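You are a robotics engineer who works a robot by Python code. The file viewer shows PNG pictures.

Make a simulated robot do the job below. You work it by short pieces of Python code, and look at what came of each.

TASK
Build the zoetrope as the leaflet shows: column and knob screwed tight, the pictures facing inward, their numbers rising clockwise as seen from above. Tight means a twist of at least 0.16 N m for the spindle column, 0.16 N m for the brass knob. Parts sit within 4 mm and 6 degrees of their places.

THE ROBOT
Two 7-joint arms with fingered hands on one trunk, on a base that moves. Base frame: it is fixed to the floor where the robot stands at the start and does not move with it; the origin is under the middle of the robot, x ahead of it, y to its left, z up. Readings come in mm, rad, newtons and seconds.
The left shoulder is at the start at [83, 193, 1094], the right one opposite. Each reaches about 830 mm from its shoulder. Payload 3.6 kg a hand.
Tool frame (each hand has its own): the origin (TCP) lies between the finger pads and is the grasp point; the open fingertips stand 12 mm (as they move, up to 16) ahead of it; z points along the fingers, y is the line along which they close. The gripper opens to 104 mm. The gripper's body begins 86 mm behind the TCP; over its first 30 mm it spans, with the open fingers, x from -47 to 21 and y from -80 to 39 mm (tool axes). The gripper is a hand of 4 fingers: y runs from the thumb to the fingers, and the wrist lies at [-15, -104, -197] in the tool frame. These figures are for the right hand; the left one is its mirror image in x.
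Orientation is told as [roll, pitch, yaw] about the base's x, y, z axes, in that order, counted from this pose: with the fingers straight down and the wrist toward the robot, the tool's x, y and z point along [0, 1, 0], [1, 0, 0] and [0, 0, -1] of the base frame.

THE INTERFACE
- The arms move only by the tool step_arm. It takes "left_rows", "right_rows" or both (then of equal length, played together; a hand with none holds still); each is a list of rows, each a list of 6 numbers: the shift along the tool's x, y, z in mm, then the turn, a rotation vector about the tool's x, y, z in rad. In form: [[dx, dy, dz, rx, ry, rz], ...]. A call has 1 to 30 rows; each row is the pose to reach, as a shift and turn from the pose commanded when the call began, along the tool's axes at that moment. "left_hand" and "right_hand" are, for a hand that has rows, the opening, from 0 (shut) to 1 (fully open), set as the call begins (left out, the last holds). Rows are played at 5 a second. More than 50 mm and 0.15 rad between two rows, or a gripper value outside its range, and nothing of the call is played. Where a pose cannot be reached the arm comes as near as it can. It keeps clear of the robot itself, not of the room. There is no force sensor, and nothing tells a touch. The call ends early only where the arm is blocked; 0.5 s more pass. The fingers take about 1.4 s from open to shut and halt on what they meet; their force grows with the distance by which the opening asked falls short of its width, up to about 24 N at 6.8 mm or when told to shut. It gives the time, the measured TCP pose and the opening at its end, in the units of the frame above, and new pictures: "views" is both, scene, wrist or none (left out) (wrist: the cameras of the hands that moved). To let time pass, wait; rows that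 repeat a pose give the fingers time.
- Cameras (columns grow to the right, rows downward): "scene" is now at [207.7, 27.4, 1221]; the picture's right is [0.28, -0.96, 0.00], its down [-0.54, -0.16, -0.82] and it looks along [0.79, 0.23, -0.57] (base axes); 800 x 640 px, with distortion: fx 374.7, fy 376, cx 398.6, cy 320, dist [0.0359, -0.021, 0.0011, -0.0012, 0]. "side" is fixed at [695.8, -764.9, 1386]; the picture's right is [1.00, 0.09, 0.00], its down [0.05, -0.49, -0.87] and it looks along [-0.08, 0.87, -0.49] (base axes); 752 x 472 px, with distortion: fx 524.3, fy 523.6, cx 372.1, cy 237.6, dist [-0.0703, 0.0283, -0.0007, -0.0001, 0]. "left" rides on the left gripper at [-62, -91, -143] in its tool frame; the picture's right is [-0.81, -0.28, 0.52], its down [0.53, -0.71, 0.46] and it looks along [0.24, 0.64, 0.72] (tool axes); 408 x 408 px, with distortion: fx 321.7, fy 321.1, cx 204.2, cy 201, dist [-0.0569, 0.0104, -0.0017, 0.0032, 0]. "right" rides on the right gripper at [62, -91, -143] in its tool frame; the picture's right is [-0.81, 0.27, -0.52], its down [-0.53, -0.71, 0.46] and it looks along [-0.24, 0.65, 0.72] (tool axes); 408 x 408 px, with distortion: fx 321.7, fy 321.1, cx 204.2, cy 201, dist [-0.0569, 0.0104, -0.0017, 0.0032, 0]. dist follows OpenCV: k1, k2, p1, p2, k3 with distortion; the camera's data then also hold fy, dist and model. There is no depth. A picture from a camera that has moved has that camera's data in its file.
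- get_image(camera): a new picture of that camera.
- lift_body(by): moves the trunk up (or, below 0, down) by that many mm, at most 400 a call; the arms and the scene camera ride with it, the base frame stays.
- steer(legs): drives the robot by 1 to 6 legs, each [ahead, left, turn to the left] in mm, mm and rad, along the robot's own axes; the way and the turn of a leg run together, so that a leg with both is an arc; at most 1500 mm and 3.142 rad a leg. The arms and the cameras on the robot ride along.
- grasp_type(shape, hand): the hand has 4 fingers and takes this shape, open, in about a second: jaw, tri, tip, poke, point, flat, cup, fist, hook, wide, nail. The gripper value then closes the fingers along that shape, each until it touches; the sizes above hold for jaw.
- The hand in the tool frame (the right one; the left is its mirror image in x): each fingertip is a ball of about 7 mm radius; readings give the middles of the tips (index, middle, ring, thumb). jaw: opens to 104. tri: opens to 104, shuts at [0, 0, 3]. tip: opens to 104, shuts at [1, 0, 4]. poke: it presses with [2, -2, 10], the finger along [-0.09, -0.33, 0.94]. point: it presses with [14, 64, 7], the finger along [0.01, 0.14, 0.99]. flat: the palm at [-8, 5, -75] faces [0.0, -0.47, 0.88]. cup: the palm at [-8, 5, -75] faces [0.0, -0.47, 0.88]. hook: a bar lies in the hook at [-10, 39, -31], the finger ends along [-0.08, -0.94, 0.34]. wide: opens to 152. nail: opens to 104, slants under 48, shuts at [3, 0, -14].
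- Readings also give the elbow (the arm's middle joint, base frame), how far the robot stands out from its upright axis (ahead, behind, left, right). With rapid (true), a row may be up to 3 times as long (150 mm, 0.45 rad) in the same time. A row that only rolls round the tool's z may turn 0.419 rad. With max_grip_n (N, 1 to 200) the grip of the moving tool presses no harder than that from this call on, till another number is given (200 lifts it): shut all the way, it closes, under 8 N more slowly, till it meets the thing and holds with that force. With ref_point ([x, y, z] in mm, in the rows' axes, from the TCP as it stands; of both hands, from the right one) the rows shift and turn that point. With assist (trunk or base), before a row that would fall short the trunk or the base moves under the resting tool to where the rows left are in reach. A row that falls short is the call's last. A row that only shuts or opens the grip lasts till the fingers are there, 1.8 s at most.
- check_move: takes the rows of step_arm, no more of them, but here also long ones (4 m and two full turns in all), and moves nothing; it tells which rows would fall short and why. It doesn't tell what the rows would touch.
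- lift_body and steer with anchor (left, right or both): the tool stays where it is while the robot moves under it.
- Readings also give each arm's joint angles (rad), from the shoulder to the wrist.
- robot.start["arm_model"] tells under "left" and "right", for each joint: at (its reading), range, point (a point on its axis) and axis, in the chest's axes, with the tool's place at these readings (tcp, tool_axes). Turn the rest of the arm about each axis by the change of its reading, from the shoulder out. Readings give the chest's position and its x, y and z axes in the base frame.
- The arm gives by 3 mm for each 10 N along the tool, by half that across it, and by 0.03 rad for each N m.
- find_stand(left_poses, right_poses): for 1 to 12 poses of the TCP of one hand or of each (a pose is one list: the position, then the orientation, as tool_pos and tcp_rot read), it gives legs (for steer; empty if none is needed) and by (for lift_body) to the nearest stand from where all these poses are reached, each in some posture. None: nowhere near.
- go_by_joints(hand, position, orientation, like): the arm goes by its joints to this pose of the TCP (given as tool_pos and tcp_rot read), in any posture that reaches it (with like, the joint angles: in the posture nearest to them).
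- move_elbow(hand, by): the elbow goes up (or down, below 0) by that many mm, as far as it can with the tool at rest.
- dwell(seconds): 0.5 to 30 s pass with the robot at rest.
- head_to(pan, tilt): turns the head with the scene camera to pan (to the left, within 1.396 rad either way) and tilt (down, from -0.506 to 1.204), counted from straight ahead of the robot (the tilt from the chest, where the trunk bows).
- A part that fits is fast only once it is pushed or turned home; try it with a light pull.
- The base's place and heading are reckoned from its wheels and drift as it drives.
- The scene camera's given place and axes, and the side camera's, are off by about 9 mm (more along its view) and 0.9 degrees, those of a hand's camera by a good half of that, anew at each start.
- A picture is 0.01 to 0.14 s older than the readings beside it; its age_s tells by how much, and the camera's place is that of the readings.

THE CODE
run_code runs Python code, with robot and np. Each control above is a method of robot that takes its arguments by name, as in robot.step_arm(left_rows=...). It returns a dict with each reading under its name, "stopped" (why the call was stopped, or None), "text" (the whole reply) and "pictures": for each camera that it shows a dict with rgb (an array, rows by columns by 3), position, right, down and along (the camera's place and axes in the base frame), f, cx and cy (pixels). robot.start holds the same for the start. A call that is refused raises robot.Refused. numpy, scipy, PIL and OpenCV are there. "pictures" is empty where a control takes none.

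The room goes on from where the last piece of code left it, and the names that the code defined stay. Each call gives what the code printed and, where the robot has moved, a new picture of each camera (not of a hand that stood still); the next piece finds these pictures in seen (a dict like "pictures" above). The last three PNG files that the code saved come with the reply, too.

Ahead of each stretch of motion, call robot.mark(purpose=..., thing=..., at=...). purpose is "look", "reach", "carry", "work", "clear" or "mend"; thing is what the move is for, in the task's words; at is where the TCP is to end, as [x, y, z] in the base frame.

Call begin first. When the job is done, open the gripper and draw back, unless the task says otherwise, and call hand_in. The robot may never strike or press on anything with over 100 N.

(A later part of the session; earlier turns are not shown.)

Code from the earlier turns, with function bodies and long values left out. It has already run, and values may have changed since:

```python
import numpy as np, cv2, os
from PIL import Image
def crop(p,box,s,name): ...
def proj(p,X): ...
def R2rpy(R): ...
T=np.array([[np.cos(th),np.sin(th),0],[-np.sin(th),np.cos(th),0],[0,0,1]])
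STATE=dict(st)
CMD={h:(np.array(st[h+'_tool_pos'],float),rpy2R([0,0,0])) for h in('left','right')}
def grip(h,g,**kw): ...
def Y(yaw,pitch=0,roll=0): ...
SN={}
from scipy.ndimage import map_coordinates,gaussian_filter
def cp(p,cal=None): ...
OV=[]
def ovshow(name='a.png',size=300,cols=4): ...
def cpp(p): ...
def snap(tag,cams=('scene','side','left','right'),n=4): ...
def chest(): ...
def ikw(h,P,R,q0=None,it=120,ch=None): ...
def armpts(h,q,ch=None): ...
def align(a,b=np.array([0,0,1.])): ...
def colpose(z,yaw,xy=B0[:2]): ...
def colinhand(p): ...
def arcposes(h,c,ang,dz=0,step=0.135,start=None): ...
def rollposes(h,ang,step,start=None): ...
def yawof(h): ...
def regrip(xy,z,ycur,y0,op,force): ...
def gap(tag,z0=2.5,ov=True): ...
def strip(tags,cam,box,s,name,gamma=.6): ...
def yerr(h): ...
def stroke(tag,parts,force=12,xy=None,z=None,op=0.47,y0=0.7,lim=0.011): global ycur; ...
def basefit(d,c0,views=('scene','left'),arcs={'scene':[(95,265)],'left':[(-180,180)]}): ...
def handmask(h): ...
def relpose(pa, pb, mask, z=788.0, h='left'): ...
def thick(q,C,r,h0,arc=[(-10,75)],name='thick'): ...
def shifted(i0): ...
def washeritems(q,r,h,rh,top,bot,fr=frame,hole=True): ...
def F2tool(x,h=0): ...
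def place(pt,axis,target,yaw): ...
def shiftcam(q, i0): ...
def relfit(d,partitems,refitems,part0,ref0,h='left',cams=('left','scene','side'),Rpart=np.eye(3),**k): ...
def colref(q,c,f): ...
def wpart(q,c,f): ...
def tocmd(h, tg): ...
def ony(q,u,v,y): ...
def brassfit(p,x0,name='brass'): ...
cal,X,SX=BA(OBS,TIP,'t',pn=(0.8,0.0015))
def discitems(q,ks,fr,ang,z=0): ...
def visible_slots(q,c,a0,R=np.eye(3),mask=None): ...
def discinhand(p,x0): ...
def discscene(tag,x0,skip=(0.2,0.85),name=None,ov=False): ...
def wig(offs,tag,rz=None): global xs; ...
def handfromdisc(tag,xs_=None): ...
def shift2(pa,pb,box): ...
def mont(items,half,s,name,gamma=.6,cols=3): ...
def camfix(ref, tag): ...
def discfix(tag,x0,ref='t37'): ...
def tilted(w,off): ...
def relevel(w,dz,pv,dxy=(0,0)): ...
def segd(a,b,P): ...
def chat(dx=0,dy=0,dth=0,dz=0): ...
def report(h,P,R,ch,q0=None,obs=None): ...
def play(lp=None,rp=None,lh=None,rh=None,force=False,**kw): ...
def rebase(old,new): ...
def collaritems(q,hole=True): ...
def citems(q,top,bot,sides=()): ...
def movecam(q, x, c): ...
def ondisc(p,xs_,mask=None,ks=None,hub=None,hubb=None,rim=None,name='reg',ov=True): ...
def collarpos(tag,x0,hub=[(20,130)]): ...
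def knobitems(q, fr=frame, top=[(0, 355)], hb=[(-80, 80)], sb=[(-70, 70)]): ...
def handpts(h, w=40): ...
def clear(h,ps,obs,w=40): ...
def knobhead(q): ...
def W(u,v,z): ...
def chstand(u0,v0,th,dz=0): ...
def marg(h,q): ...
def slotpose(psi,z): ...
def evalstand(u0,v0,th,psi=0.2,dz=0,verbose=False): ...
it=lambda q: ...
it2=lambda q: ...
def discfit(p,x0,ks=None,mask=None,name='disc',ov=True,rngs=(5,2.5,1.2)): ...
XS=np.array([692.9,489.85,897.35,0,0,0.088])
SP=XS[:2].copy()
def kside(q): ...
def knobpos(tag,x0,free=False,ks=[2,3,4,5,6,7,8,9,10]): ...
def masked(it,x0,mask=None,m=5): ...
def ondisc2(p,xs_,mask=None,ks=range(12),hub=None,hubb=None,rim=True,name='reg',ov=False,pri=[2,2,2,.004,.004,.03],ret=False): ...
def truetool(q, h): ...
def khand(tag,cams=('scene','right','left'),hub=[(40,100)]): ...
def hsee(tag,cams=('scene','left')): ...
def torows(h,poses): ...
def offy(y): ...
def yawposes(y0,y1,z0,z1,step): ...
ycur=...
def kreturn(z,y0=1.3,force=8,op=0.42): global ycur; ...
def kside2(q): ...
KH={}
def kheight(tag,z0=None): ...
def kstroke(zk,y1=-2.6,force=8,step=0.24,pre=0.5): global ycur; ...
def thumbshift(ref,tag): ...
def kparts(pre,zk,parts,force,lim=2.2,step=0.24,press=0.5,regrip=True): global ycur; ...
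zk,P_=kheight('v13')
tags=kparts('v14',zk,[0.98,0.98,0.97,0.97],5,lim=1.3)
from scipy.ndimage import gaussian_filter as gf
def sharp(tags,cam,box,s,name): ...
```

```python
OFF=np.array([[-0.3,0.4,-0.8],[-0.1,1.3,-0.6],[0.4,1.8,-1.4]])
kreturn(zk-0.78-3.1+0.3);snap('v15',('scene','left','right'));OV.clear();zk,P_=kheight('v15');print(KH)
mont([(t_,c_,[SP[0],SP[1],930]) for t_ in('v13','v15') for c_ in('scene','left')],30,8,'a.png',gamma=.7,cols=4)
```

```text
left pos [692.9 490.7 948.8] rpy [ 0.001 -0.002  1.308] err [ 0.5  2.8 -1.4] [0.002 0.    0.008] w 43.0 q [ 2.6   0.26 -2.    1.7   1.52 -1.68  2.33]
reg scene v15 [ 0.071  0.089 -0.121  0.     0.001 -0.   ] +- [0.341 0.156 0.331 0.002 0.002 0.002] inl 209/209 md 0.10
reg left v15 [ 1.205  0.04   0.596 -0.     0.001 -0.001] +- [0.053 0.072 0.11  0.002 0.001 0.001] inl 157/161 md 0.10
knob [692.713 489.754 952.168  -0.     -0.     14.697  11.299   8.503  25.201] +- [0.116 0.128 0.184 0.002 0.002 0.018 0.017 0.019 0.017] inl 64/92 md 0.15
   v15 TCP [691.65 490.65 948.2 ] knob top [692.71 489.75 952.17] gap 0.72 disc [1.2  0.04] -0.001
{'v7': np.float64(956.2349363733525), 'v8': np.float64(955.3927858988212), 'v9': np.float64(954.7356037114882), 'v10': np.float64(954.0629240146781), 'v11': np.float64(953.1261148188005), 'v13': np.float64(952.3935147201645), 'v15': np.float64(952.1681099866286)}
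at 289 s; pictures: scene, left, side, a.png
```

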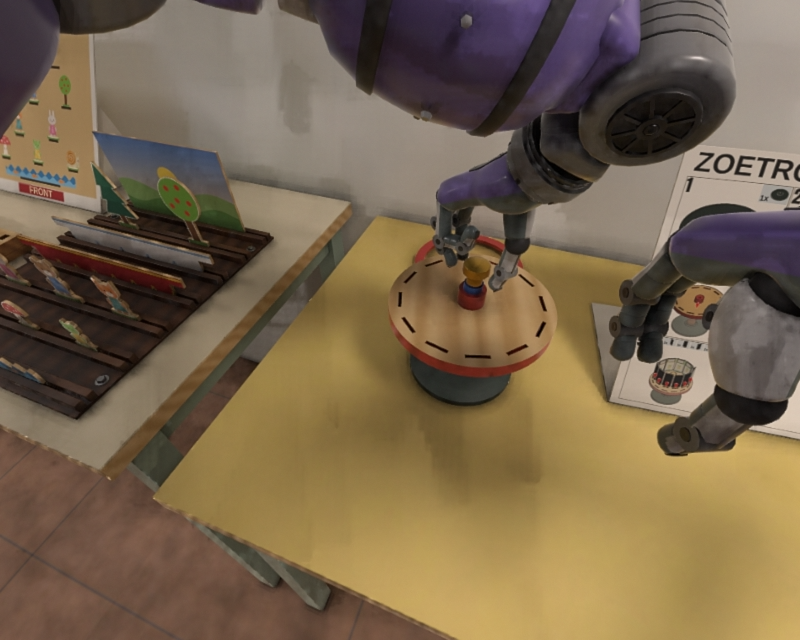

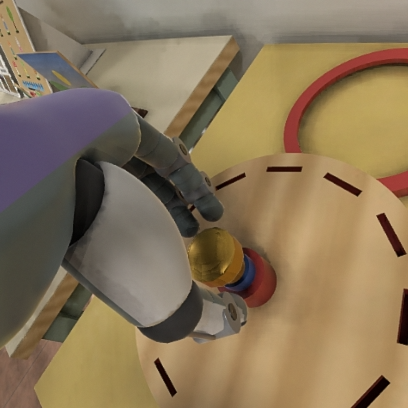

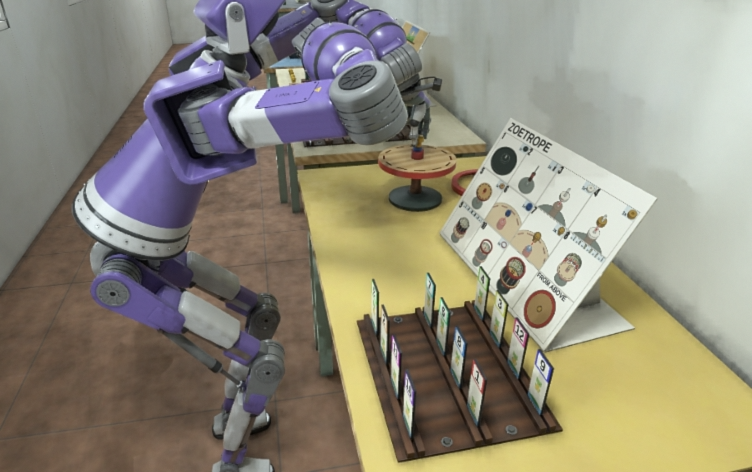

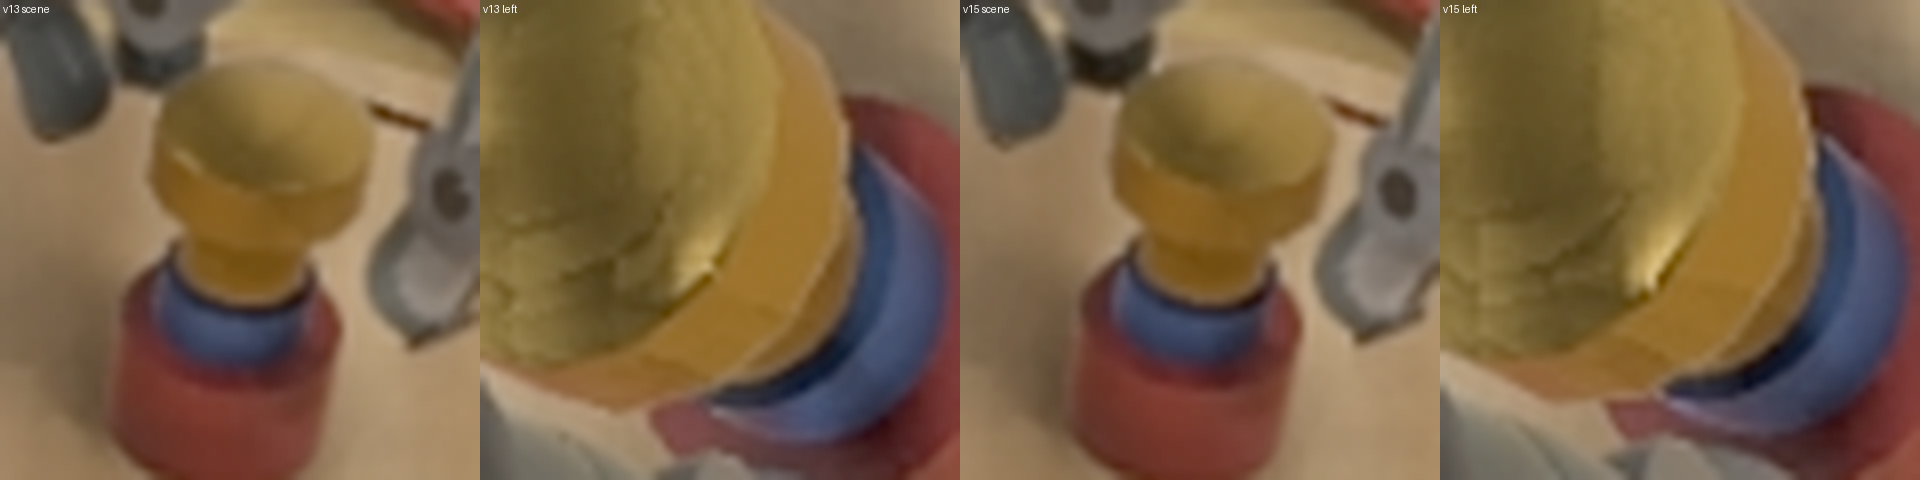

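```python
p,R=CMD['left'];play(lp=[(p+np.array([1.0,-0.9,1.2]),R)]*2,lh=0,max_grip_n=24);snap('v16a',('left','scene','right'));print(STATE['left_fingertips'])
def tstate(tag,ref='v16a'):
    ql,x=ondisc2(SN[tag]['left'],XS,handmask('left'),hubb=[(20,80)],ret=True,pri=[2,2,2,.004,.004,.1]);P_,R_=truetool(ql,'left');xd_=discfit(SN[tag]['scene'],XS,ks=range(3,11),ov=False)
    yaw=R2rpy(R_)[2]+(xd_[5]-XS[5]);cy=R2rpy(SN[tag]['left']['cmd']['left'][1])[2]
    print('  ',tag,'TCP',P_.round(2),'yaw-cmd mrad %.1f'%((yaw-cy)*1e3),'disc',(xd_-XS).round(3),SN[tag]['left']['st']['left_fingertips'],'thumb px',thumbshift(ref,tag));return xd_
tstate('v16a')
p,R=CMD['left'];play(lp=[(p+np.array([0,0,-0.6]),Y(1.3-0.08)),(p+np.array([0,0,-1.2]),Y(1.3-0.16))]);ycur=1.14;snap('v16b',('left','scene','right'));tstate('v16b')
sharp(['v16a','v16b'],'left',(165,190,290,330),5,'a.png')
```

```text
left pos [692.5 489.6 949.2] rpy [ 0.001 -0.002  1.308] err [-0.9  2.6 -2.2] [0.002 0.    0.008] w 22.8 q [ 2.6   0.25 -1.99  1.69  1.52 -1.69  2.32]
[[-9.5, 18.2, 4.9], [9.0, 18.4, 3.7], [25.2, -6.9, -54.5], [-0.1, -22.3, 3.2]]
reg left v16a [ 0.076 -0.917 -0.114 -0.     0.001 -0.002] +- [0.055 0.073 0.112 0.002 0.002 0.001] inl 156/161 md 0.11
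disc scene [692.863 489.837 897.314   0.001   0.002   0.087] +- [0.364 0.161 0.337 0.002 0.003 0.002] inl 160/160 md 0.09
   v16a TCP [692.38 490.49 949.31] yaw-cmd mrad 8.9 disc [-0.037 -0.013 -0.036  0.001  0.002 -0.001] [[-9.5, 18.2, 4.9], [9.0, 18.4, 3.7], [25.2, -6.9, -54.5], [-0.1, -22.3, 3.2]] thumb px [-0. -0.]
left pos [692.1 489.3 949.4] rpy [ 0.005 -0.005  1.153] err [-1.2  2.3 -0.8] [0.007 0.003 0.013] w 19.0 q [ 2.61  0.29 -1.99  1.76  1.45 -1.63  2.22]
reg left v16b [-0.439 -0.745  0.432 -0.001  0.002 -0.001] +- [0.059 0.08  0.108 0.002 0.001 0.001] inl 154/158 md 0.10
disc scene [693.003 489.82  897.265   0.001   0.002   0.087] +- [0.36  0.162 0.334 0.002 0.003 0.002] inl 160/160 md 0.09
   v16b TCP [692.42 490.01 948.97] yaw-cmd mrad 13.2 disc [ 0.103 -0.03  -0.085  0.001  0.002 -0.001] [[-7.6, 17.6, 5.0], [9.5, 16.0, 3.4], [25.6, -6.7, -62.5], [-2.1, -18.2, 2.8]] thumb px [ 1.66 -6.51]
at 291 s; pictures: scene, left, side, a.png
```

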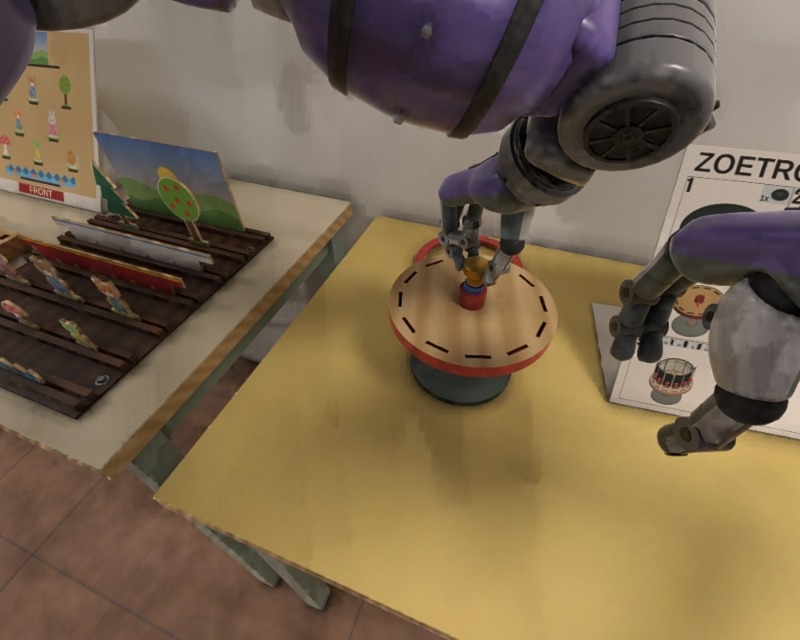

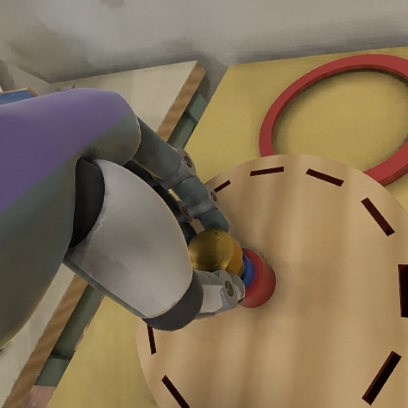

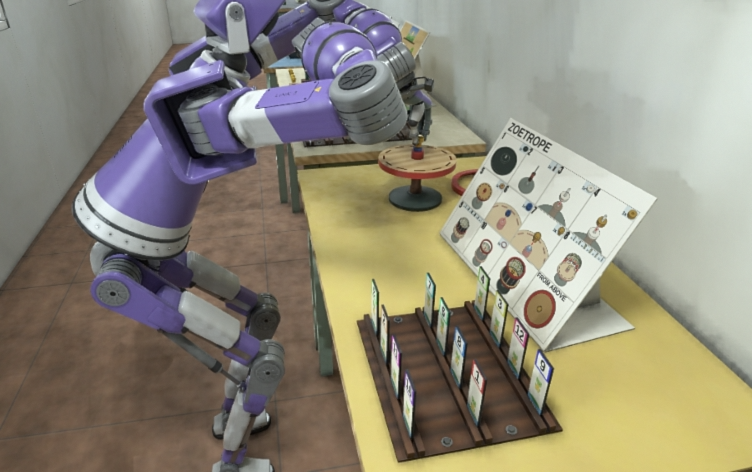

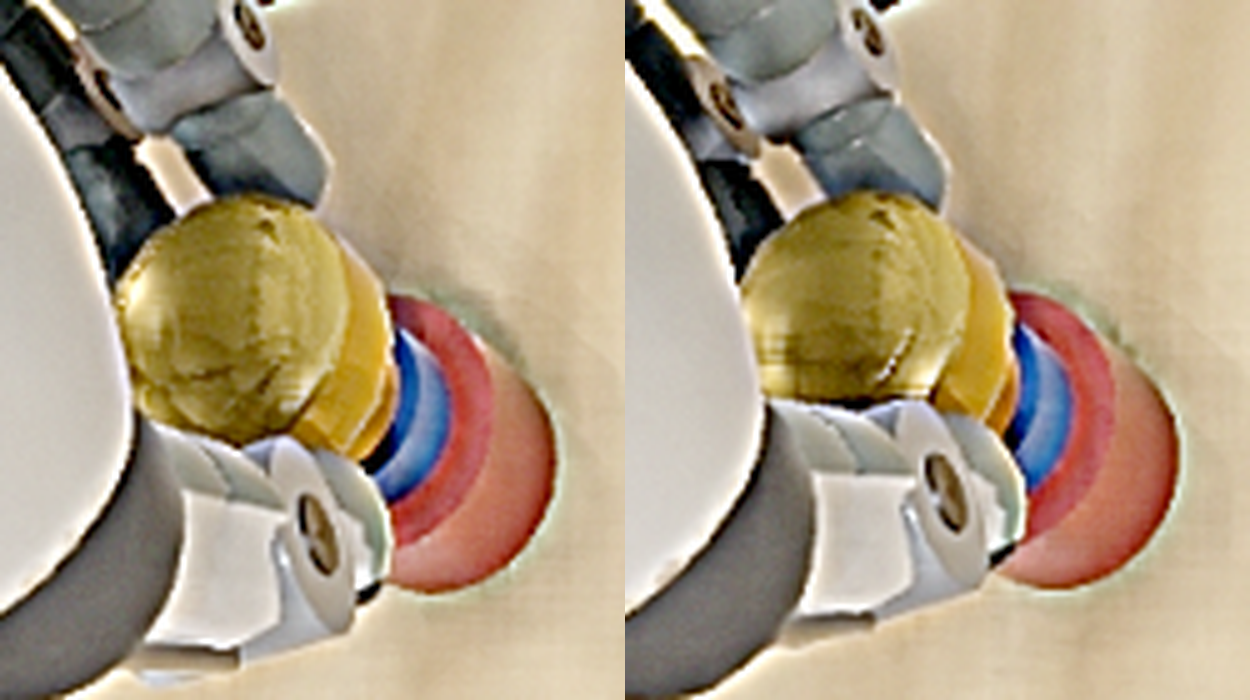

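```python
def tstep(tag,a,dz=0):
    global ycur
    p,R=CMD['left'];play(lp=[(p+np.array([0,0,dz/2]),Y(ycur-a/2)),(p+np.array([0,0,dz]),Y(ycur-a))]);ycur-=a;snap(tag,('left','scene','right'));return tstate(tag,'v16b')
tstep('v16c',0.12)
sharp(['v16b','v16c'],'left',(165,190,290,330),5,'a.png')
mont([(t_,c_,[SP[0],SP[1],940]) for t_ in('v16b','v16c') for c_ in('scene','right')],35,7,'b.png',gamma=.7,cols=4)
```

```text
left pos [692.4 489.1 949.3] rpy [ 0.004 -0.001  1.029] err [-1.   2.1 -0.9] [0.003 0.003 0.009] w 19.0 q [ 2.63  0.33 -2.    1.82  1.41 -1.56  2.13]
reg left v16c [-0.463 -0.626  0.379  0.     0.002 -0.003] +- [0.062 0.074 0.116 0.002 0.001 0.001] inl 150/154 md 0.10
disc scene [693.12  489.844 897.086   0.001   0.002   0.087] +- [0.371 0.168 0.335 0.002 0.003 0.002] inl 160/160 md 0.09
   v16c TCP [692.75 489.75 948.92] yaw-cmd mrad 10.6 disc [ 0.22  -0.006 -0.264  0.001  0.002 -0.001] [[-8.1, 17.1, 5.4], [10.8, 15.9, 4.3], [26.3, -3.9, -64.9], [-2.1, -18.2, 2.8]] thumb px [-0.15 -0.72]
at 292 s; pictures: scene, left, side, a.png, b.png
```

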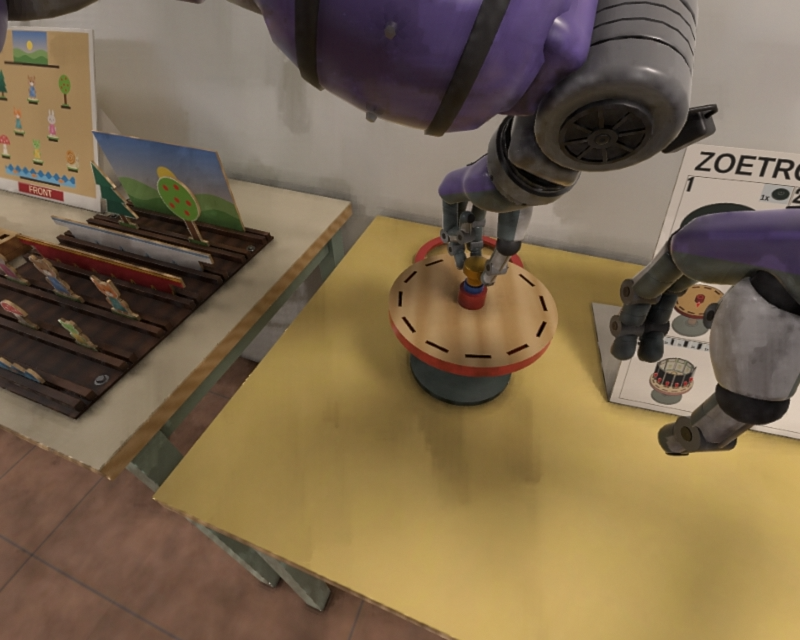

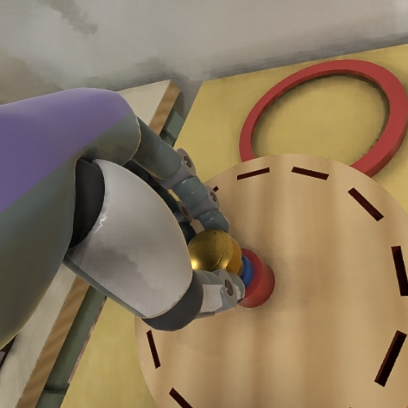

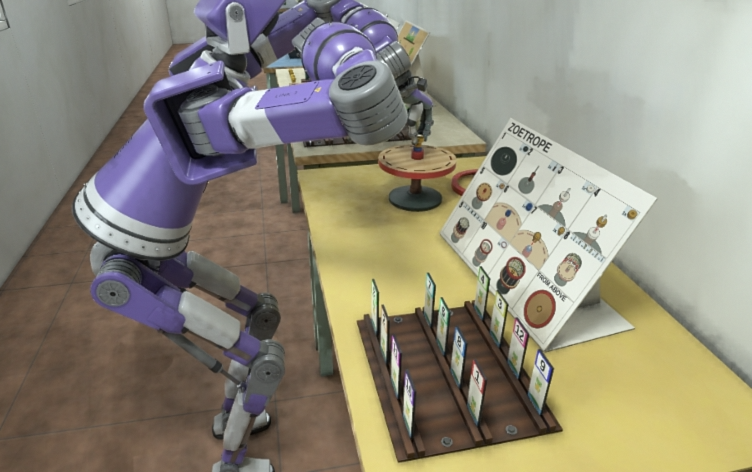

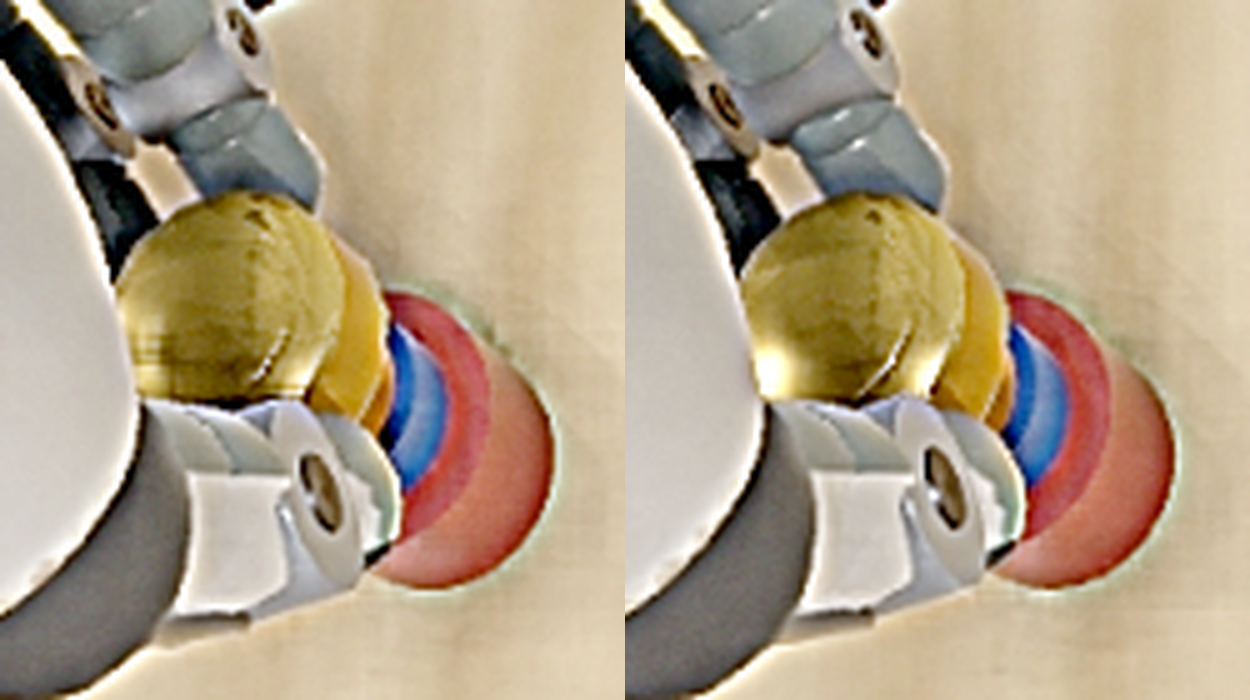

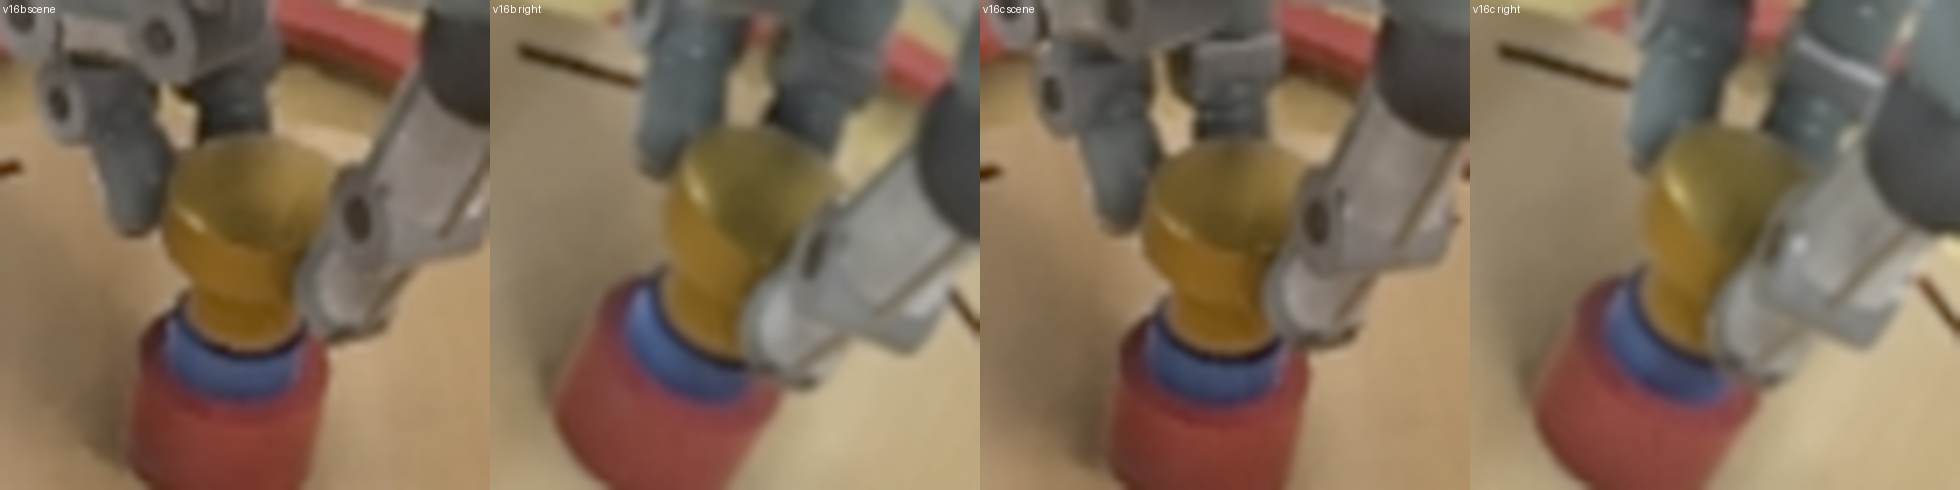

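```python
def unwrap_base(p,z=790.3,r0=25,r1=69,xs_=None):
    q=cp(p);a=np.radians(np.arange(0,360,0.5));r=np.arange(r0,r1,0.5);A,Rr=np.meshgrid(a,r)
    X=np.c_[SP[0]+(Rr*np.cos(A)).ravel(),SP[1]+(Rr*np.sin(A)).ravel(),np.full(A.size,z)];uv=proj(q,X)
    I=p['rgb'].astype(float).mean(2);return map_coordinates(I,[uv[:,1],uv[:,0]],order=1).reshape(A.shape)
rows=[]
for t_ in['v0','v8','v11','v13','v15','v16a','v16b','v16c']:
    U=unwrap_base(SN[t_]['scene'])[:,240:600];U=np.log(U+3);U=U-gf(U,(6,10));rows.append(np.clip(128+U*2500,0,255))
Image.fromarray(np.vstack(rows).astype(np.uint8)).resize((1080,len(rows)*88*2),Image.BICUBIC).save('a.png')
strip(['v0','v13','v15','v16c'],'scene',(400,345,520,415),4,'b.png',gamma=.5)
```

```text
at 292 s; pictures: a.png, b.png
```

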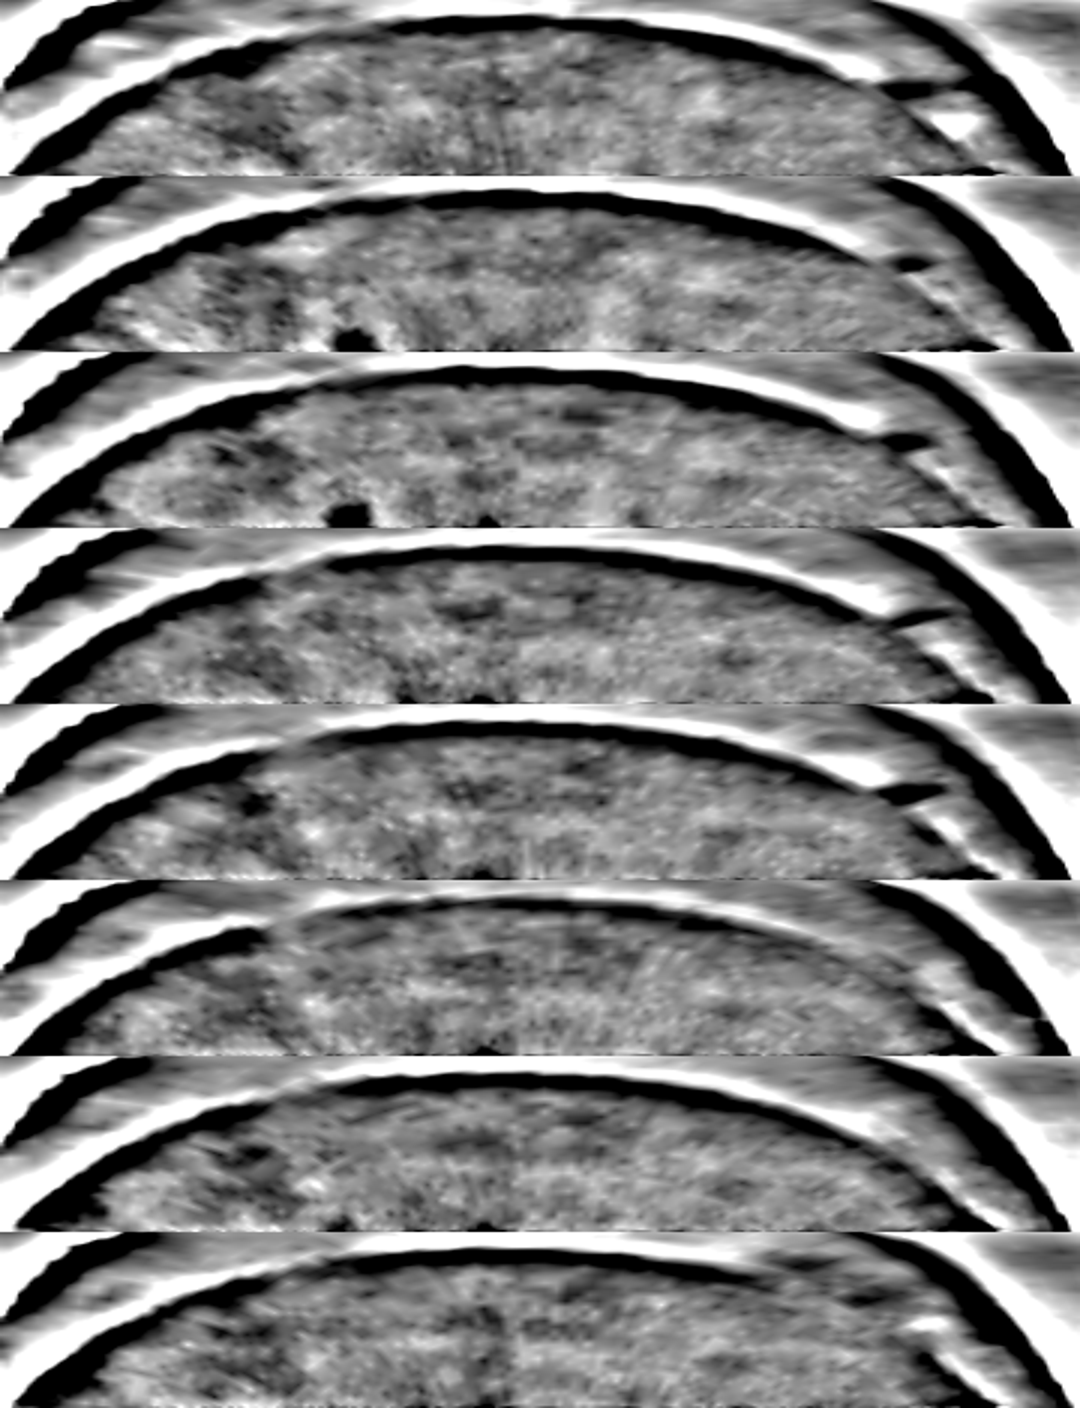

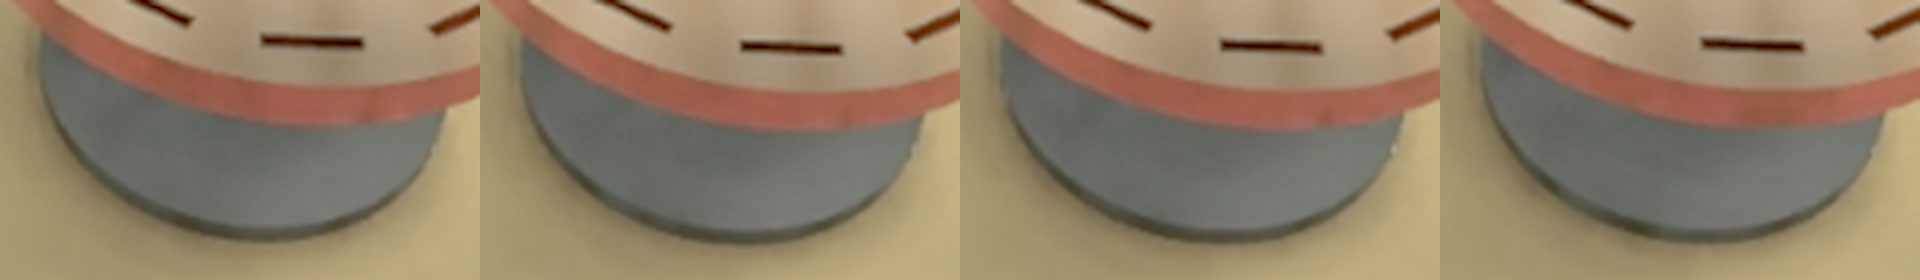

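```python
tg_=['v16c']
for k,a in zip('defg',(0.2,0.2,0.25,0.25)):
    xd_=tstep('v16'+k,a);tg_.append('v16'+k);ts=thumbshift('v16c','v16'+k)
    if ts[0]>1.5 or abs(xd_[5]-XS[5])>0.01 or np.linalg.norm(xd_[:2]-XS[:2])>1: print('stop');break
sharp(tg_,'left',(175,200,280,320),3.6,'a.png')
```

```text
left pos [693.8 488.9 949.3] rpy [ 0.007 -0.003  0.838] err [ 0.4  1.9 -0.9] [0.007 0.003 0.018] w 18.9 q [ 2.63  0.39 -2.    1.89  1.33 -1.48  1.99]
reg left v16d [ 0.625 -0.529  0.345  0.001  0.003 -0.001] +- [0.072 0.068 0.112 0.002 0.001 0.001] inl 155/161 md 0.10
disc scene [693.074 489.765 897.168   0.001   0.002   0.087] +- [0.361 0.166 0.333 0.002 0.003 0.002] inl 160/160 md 0.10
   v16d TCP [693.04 489.48 948.96] yaw-cmd mrad 17.2 disc [ 0.174 -0.085 -0.182  0.001  0.002 -0.001] [[-8.1, 17.1, 5.4], [10.8, 15.9, 4.3], [26.3, -3.9, -64.9], [-2.1, -18.2, 2.8]] thumb px [-0.2  -0.84]
left pos [693.8 489.  949.2] rpy [ 0.007 -0.002  0.64 ] err [ 0.4  2.  -1. ] [0.007 0.003 0.02 ] w 18.9 q [ 2.64  0.46 -2.    1.95  1.27 -1.36  1.83]
reg left v16e [ 0.547 -0.489  0.275 -0.001  0.003 -0.043] +- [0.08  0.057 0.118 0.003 0.002 0.001] inl 147/155 md 0.10
disc scene [693.102 489.884 897.26    0.      0.002   0.044] +- [0.348 0.151 0.32  0.002 0.003 0.002] inl 159/160 md 0.09
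   v16e TCP [693.12 489.45 948.93] yaw-cmd mrad 19.3 disc [ 0.202  0.034 -0.09   0.     0.002 -0.044] [[-8.8, 17.7, 3.9], [10.8, 15.9, 4.3], [26.3, -3.9, -64.9], [-2.1, -18.2, 2.8]] thumb px [-0.52 -0.77]
stop
at 294 s; pictures: scene, left, side, a.png
```

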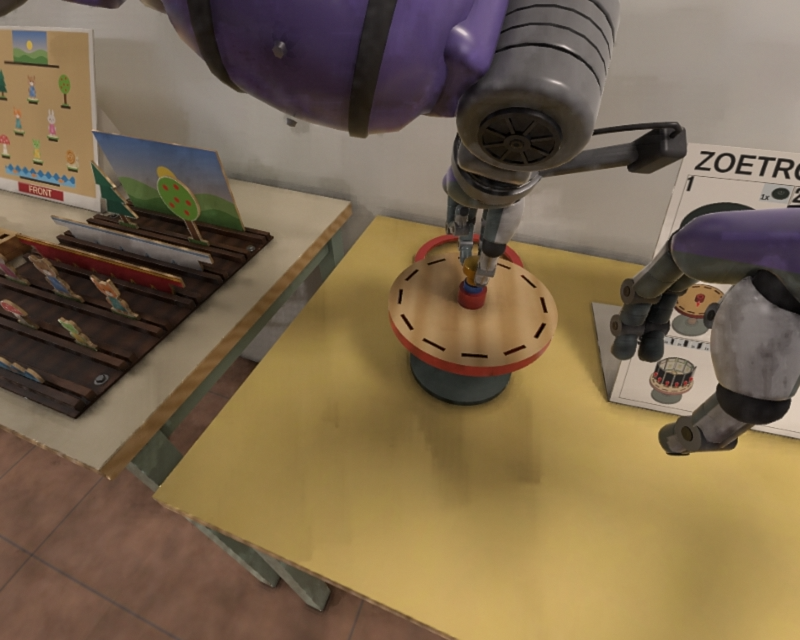

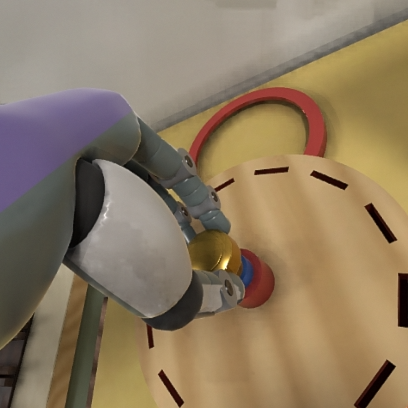

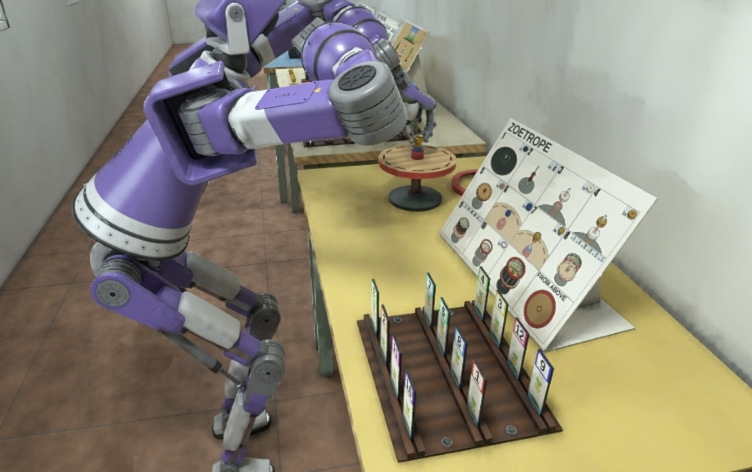

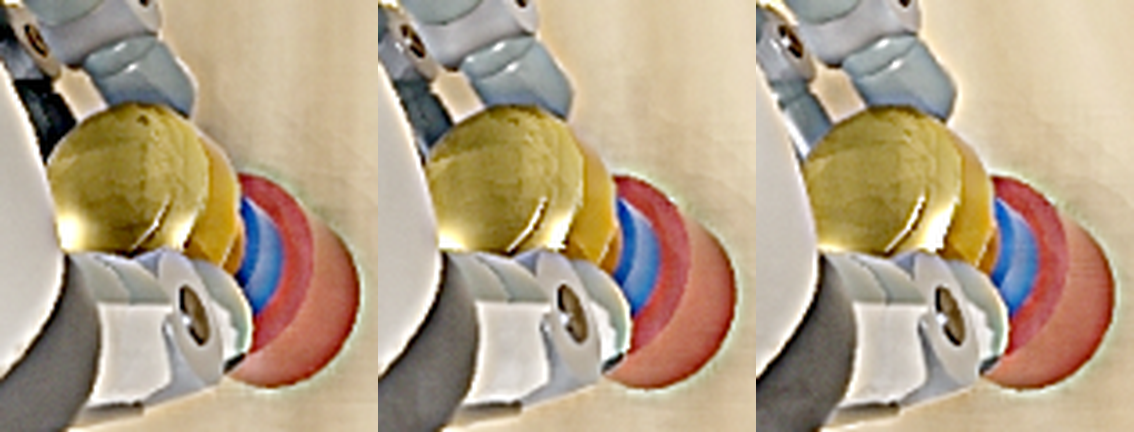

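```python
XS[5]=0.044
xd_=tstep('v16f',0.1)
for t_ in('v16b','v16c','v16d','v16e','v16f'):
    print(t_,[shift2(SN['v16b']['left'],SN[t_]['left'],b) for b in[(200,285,236,312),(200,190,222,212),(203,212,232,228),(175,200,192,226)]])
sharp(['v16c','v16d','v16e','v16f'],'left',(195,225,260,300),7,'a.png')
```

```text
left pos [694.4 490.4 948.7] rpy [ 0.003 -0.003  0.543] err [ 1.   3.4 -1.5] [ 0.004 -0.001  0.023] w 18.9 q [ 2.64  0.5  -2.    1.97  1.24 -1.31  1.75]
reg left v16f [ 1.172  0.25  -0.302 -0.001  0.001 -0.   ] +- [0.079 0.059 0.125 0.002 0.002 0.001] inl 148/152 md 0.10
disc scene [692.985 489.826 897.303   0.      0.002   0.044] +- [0.354 0.158 0.327 0.002 0.003 0.002] inl 160/160 md 0.09
   v16f TCP [693.17 490.08 949.  ] yaw-cmd mrad 23.1 disc [ 0.085 -0.024 -0.047  0.     0.002 -0.   ] [[-8.8, 17.7, 3.9], [9.0, 16.4, 3.6], [26.3, -3.9, -64.9], [-3.8, -18.9, 1.9]] thumb px [ 1.05 -1.97]
v16b [array([-0., -0.]), array([-0., -0.]), array([0., 0.]), array([-0., -0.])]
v16c [array([-0.15, -0.72]), array([-0.63, -0.67]), array([0.6 , 1.38]), array([-0.24, -0.05])]
v16d [array([-0.2 , -0.84]), array([-10.55,   4.31]), array([1.87, 2.01]), array([-0.29,  0.03])]
v16e [array([-0.52, -0.77]), array([-9.01,  4.17]), array([3.22, 1.55]), array([0.39, 0.22])]
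v16f [array([ 1.05, -1.97]), array([-10.  ,   4.55]), array([2.68, 2.1 ]), array([ 0.65, -6.13])]
at 294 s; pictures: scene, left, side, a.png
```

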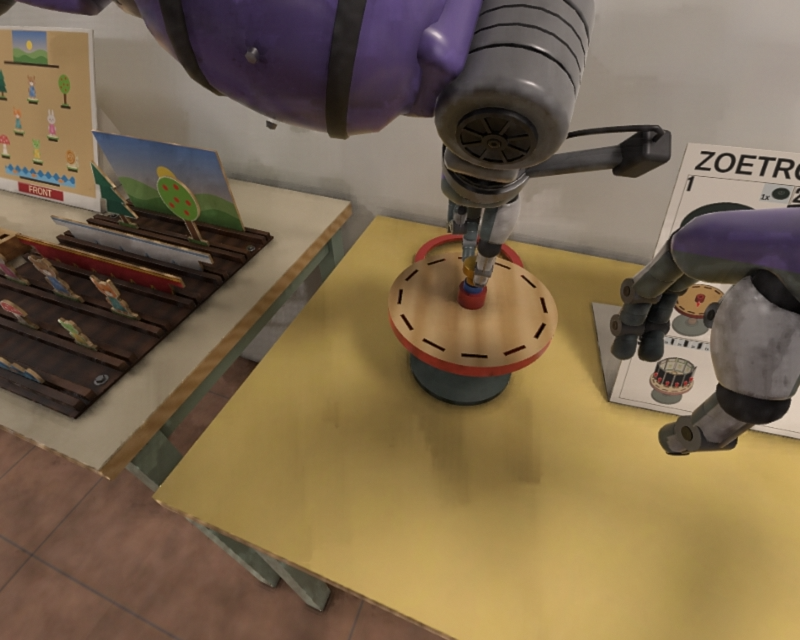

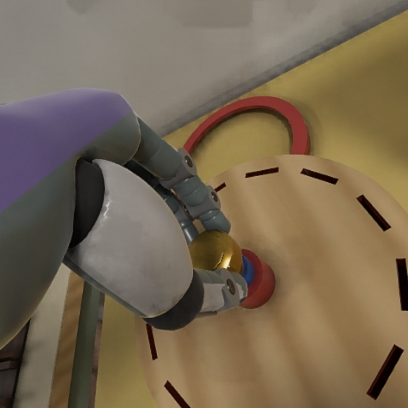

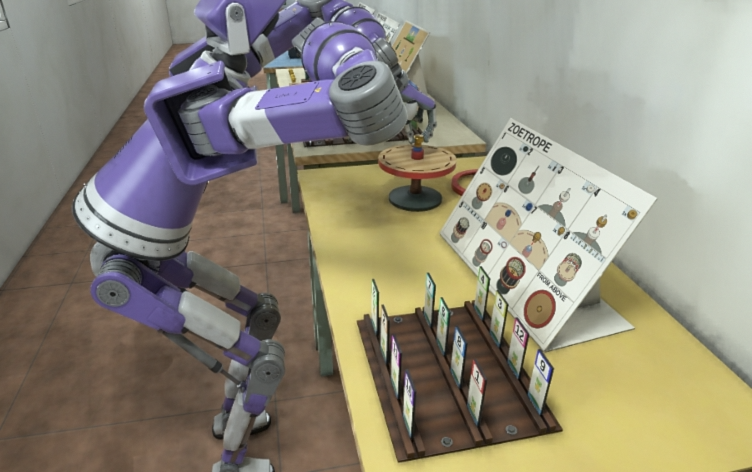

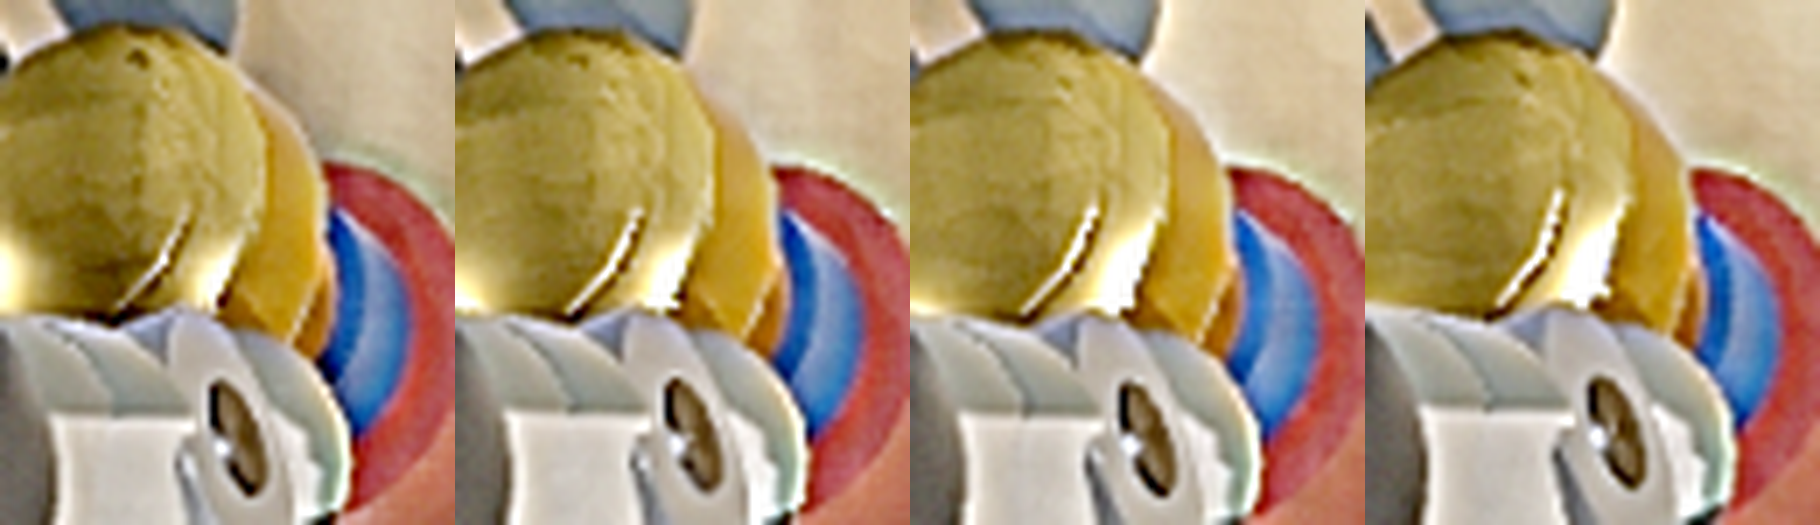

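```python
robot.mark(purpose='clear',thing='brass knob',at=[660,600,1000])
grip('left',0.45);snap('v17',('left','scene','right'));tstate('v17','v16b')
m=handmask('left').copy();cv2.circle(m,(275,305),165,0,-1)
relpose(SN['v16f']['left'],SN['v17']['left'],m,z=788.)
OV.clear();zk,P_=kheight('v17',952.0);ovshow('a.png',400)
```

```text
left pos [694.4 490.2 948.6] rpy [ 0.003 -0.003  0.529] err [ 1.   3.2 -1.6] [ 0.004 -0.001  0.009] w 47.3 q [ 2.64  0.5  -2.    1.98  1.24 -1.31  1.74]
reg left v17 [ 1.105  0.399 -0.314  0.     0.001  0.001] +- [0.079 0.058 0.119 0.002 0.002 0.001] inl 147/152 md 0.09
disc scene [692.919 489.908 897.297   0.      0.002   0.045] +- [0.358 0.156 0.327 0.002 0.003 0.002] inl 160/160 md 0.08
   v17 TCP [693.22 489.8  948.91] yaw-cmd mrad 8.4 disc [ 0.019  0.058 -0.053  0.     0.002  0.001] [[-9.3, 32.1, 4.5], [8.8, 30.5, 4.6], [25.4, -7.0, -56.4], [0.6, -31.8, 3.9]] thumb px [ 0.49 18.2 ]
shift mm [-0.22 -0.5  -0.14] turn mrad [ -0.36  -1.61 -13.96] 5160 0.0148
reg scene v17 [ 0.056  0.073 -0.035  0.001  0.001  0.001] +- [0.333 0.151 0.321 0.002 0.002 0.002] inl 209/209 md 0.09
reg left v17 [ 1.105  0.399 -0.314  0.     0.001  0.001] +- [0.079 0.058 0.119 0.002 0.002 0.001] inl 147/152 md 0.09
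knob [692.728 489.918 951.921  -0.      0.     14.696  11.299   8.502  25.201] +- [0.206 0.193 0.329 0.002 0.002 0.019 0.017 0.017 0.017] inl 49/92 md 0.34
   v17 TCP [693.22 489.8  948.91] knob top [692.73 489.92 951.92] gap 0.47 disc [1.1 0.4] 0.0015
at 296 s; pictures: scene, left, side, a.png
```

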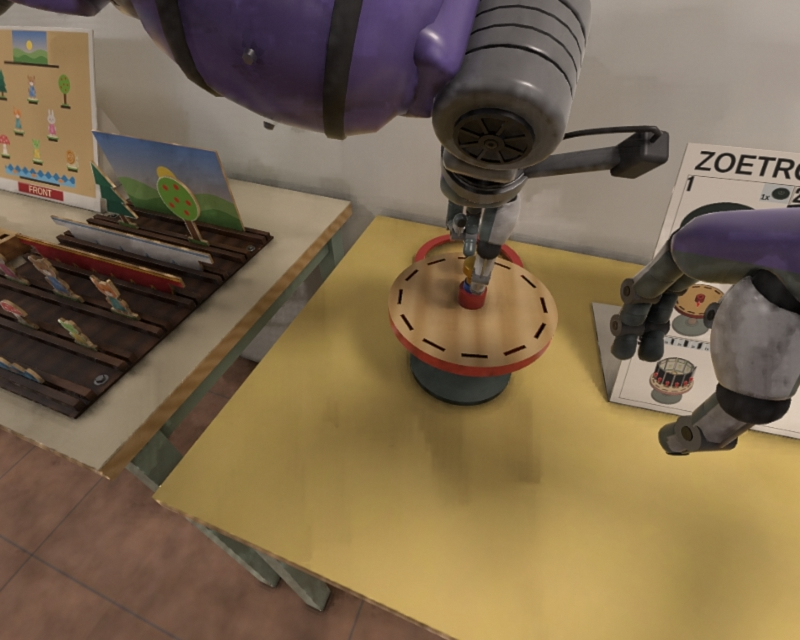

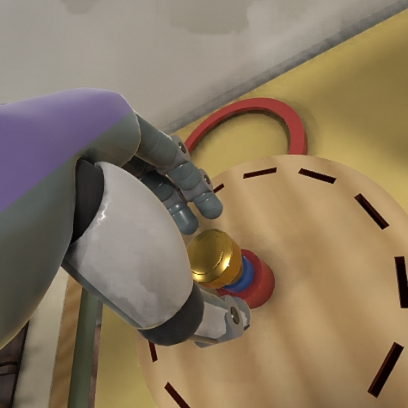

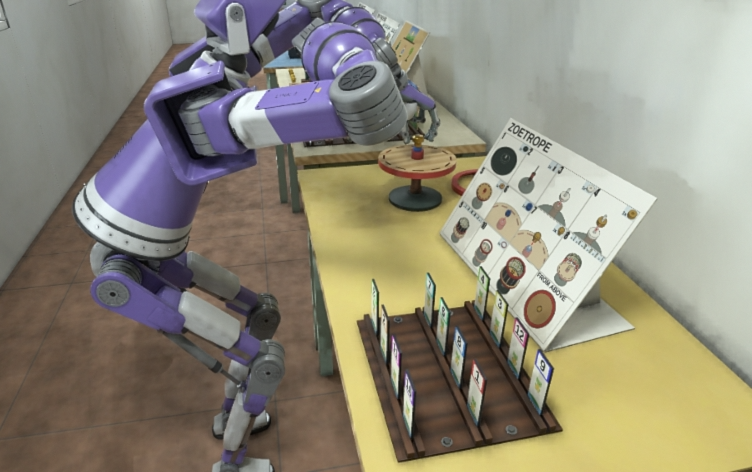

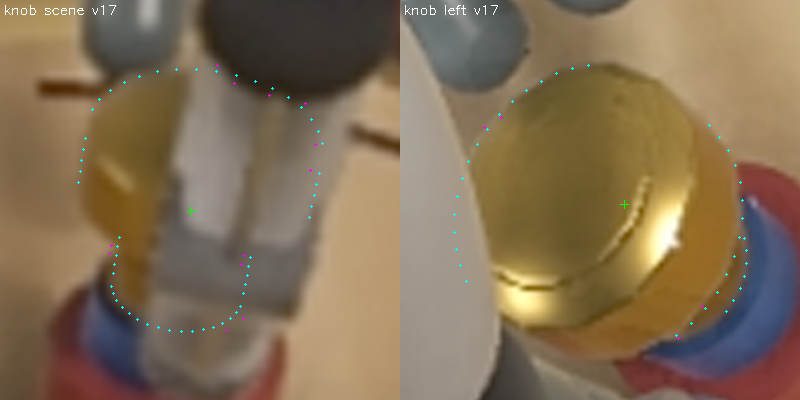

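```python
XS[5]=0.045
Cm=W(681,-361,840)
for tg,dd in SN.items():
    for c_,p_ in dd.items():
        if c_=='side' and tg not in('s0',): continue
        q_=cp(p_);dv=Cm-q_['position'];dist=dv@q_['along']
        if dist>0.6*np.linalg.norm(dv):
            uv=proj(q_,Cm[None])[0];H,Wd=p_['rgb'].shape[:2]
            if 8<uv[0]<Wd-8 and 8<uv[1]<H-8 and (not tg.startswith('t') or dist<500): print(tg,c_,uv.round(),round(dist),np.round(q_['position']))
print([k for k in X if 'c' in k.lower()] if isinstance(X,dict) else type(X))
```

```text
s0 scene [593. 345.] 602 [ 216.   32. 1211.]
s0 side [450. 342.] 800 [ 697. -757. 1377.]
s0 right [170. 194.] 486 [ 451.  -63. 1212.]
s1 scene [593. 344.] 600 [ 216.   32. 1209.]
s1 right [171. 194.] 486 [ 451.  -63. 1212.]
s2 scene [593. 344.] 600 [ 216.   32. 1209.]
s2 right [170. 194.] 486 [ 451.  -63. 1212.]
s3 scene [593. 344.] 600 [ 216.   32. 1209.]
s3 right [171. 194.] 485 [ 451.  -63. 1212.]
s4 scene [593. 345.] 602 [ 216.   32. 1211.]
s4 right [171. 194.] 485 [ 451.  -63. 1212.]
t46 right [380. 377.] 463 [ 468.  269. 1162.]
u4 left [150.  34.] 663 [ 633.  578. 1064.]
u5 left [150.  32.] 662 [ 636.  581. 1061.]
u6 left [149.  32.] 660 [ 635.  579. 1059.]
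u7 left [148.  31.] 657 [ 634.  578. 1056.]
u8 left [146.  27.] 651 [ 636.  579. 1047.]
u9 left [144.  24.] 648 [ 637.  579. 1042.]
v14_2 left [116.  52.] 671 [ 645.  581. 1083.]
['c10L', 'c10R', 'c11L', 'c11R', 'c4L', 'c4R', 'c5L', 'c5R', 'c7L', 'c7R', 'c9L', 'c9R', 'coltop', 'rackFL', 'rackFR']
at 296 s; pictures: none, as the robot has not moved
```

```python
p=SN['s1']['scene'];crop(p,(470,245,750,470),5,'a.png');crop(SN['s1']['right'],(60,80,290,310),5,'b.png');crop(SN['v17']['side'],(345,255,575,465),6,'c.png')
for k in X:
    if k[0]=='c' and k!='coltop' or k.startswith('rack'): print(k,np.round(X[k],1),(np.array(T)[:2]@X[k]).round(1))
```

```text
Traceback (most recent call last):
  File "code145", line 2, in <module>
    p=SN['s1']['scene'];crop(p,(470,245,750,470),5,'a.png');crop(SN['s1']['right'],(60,80,290,310),5,'b.png');crop(SN['v17']['side'],(345,255,575,465),6,'c.png')
                                                                                                                   ~~~~~~~~~^^^^^^^^
KeyError: 'side'
at 296 s; pictures: a.png, b.png
```

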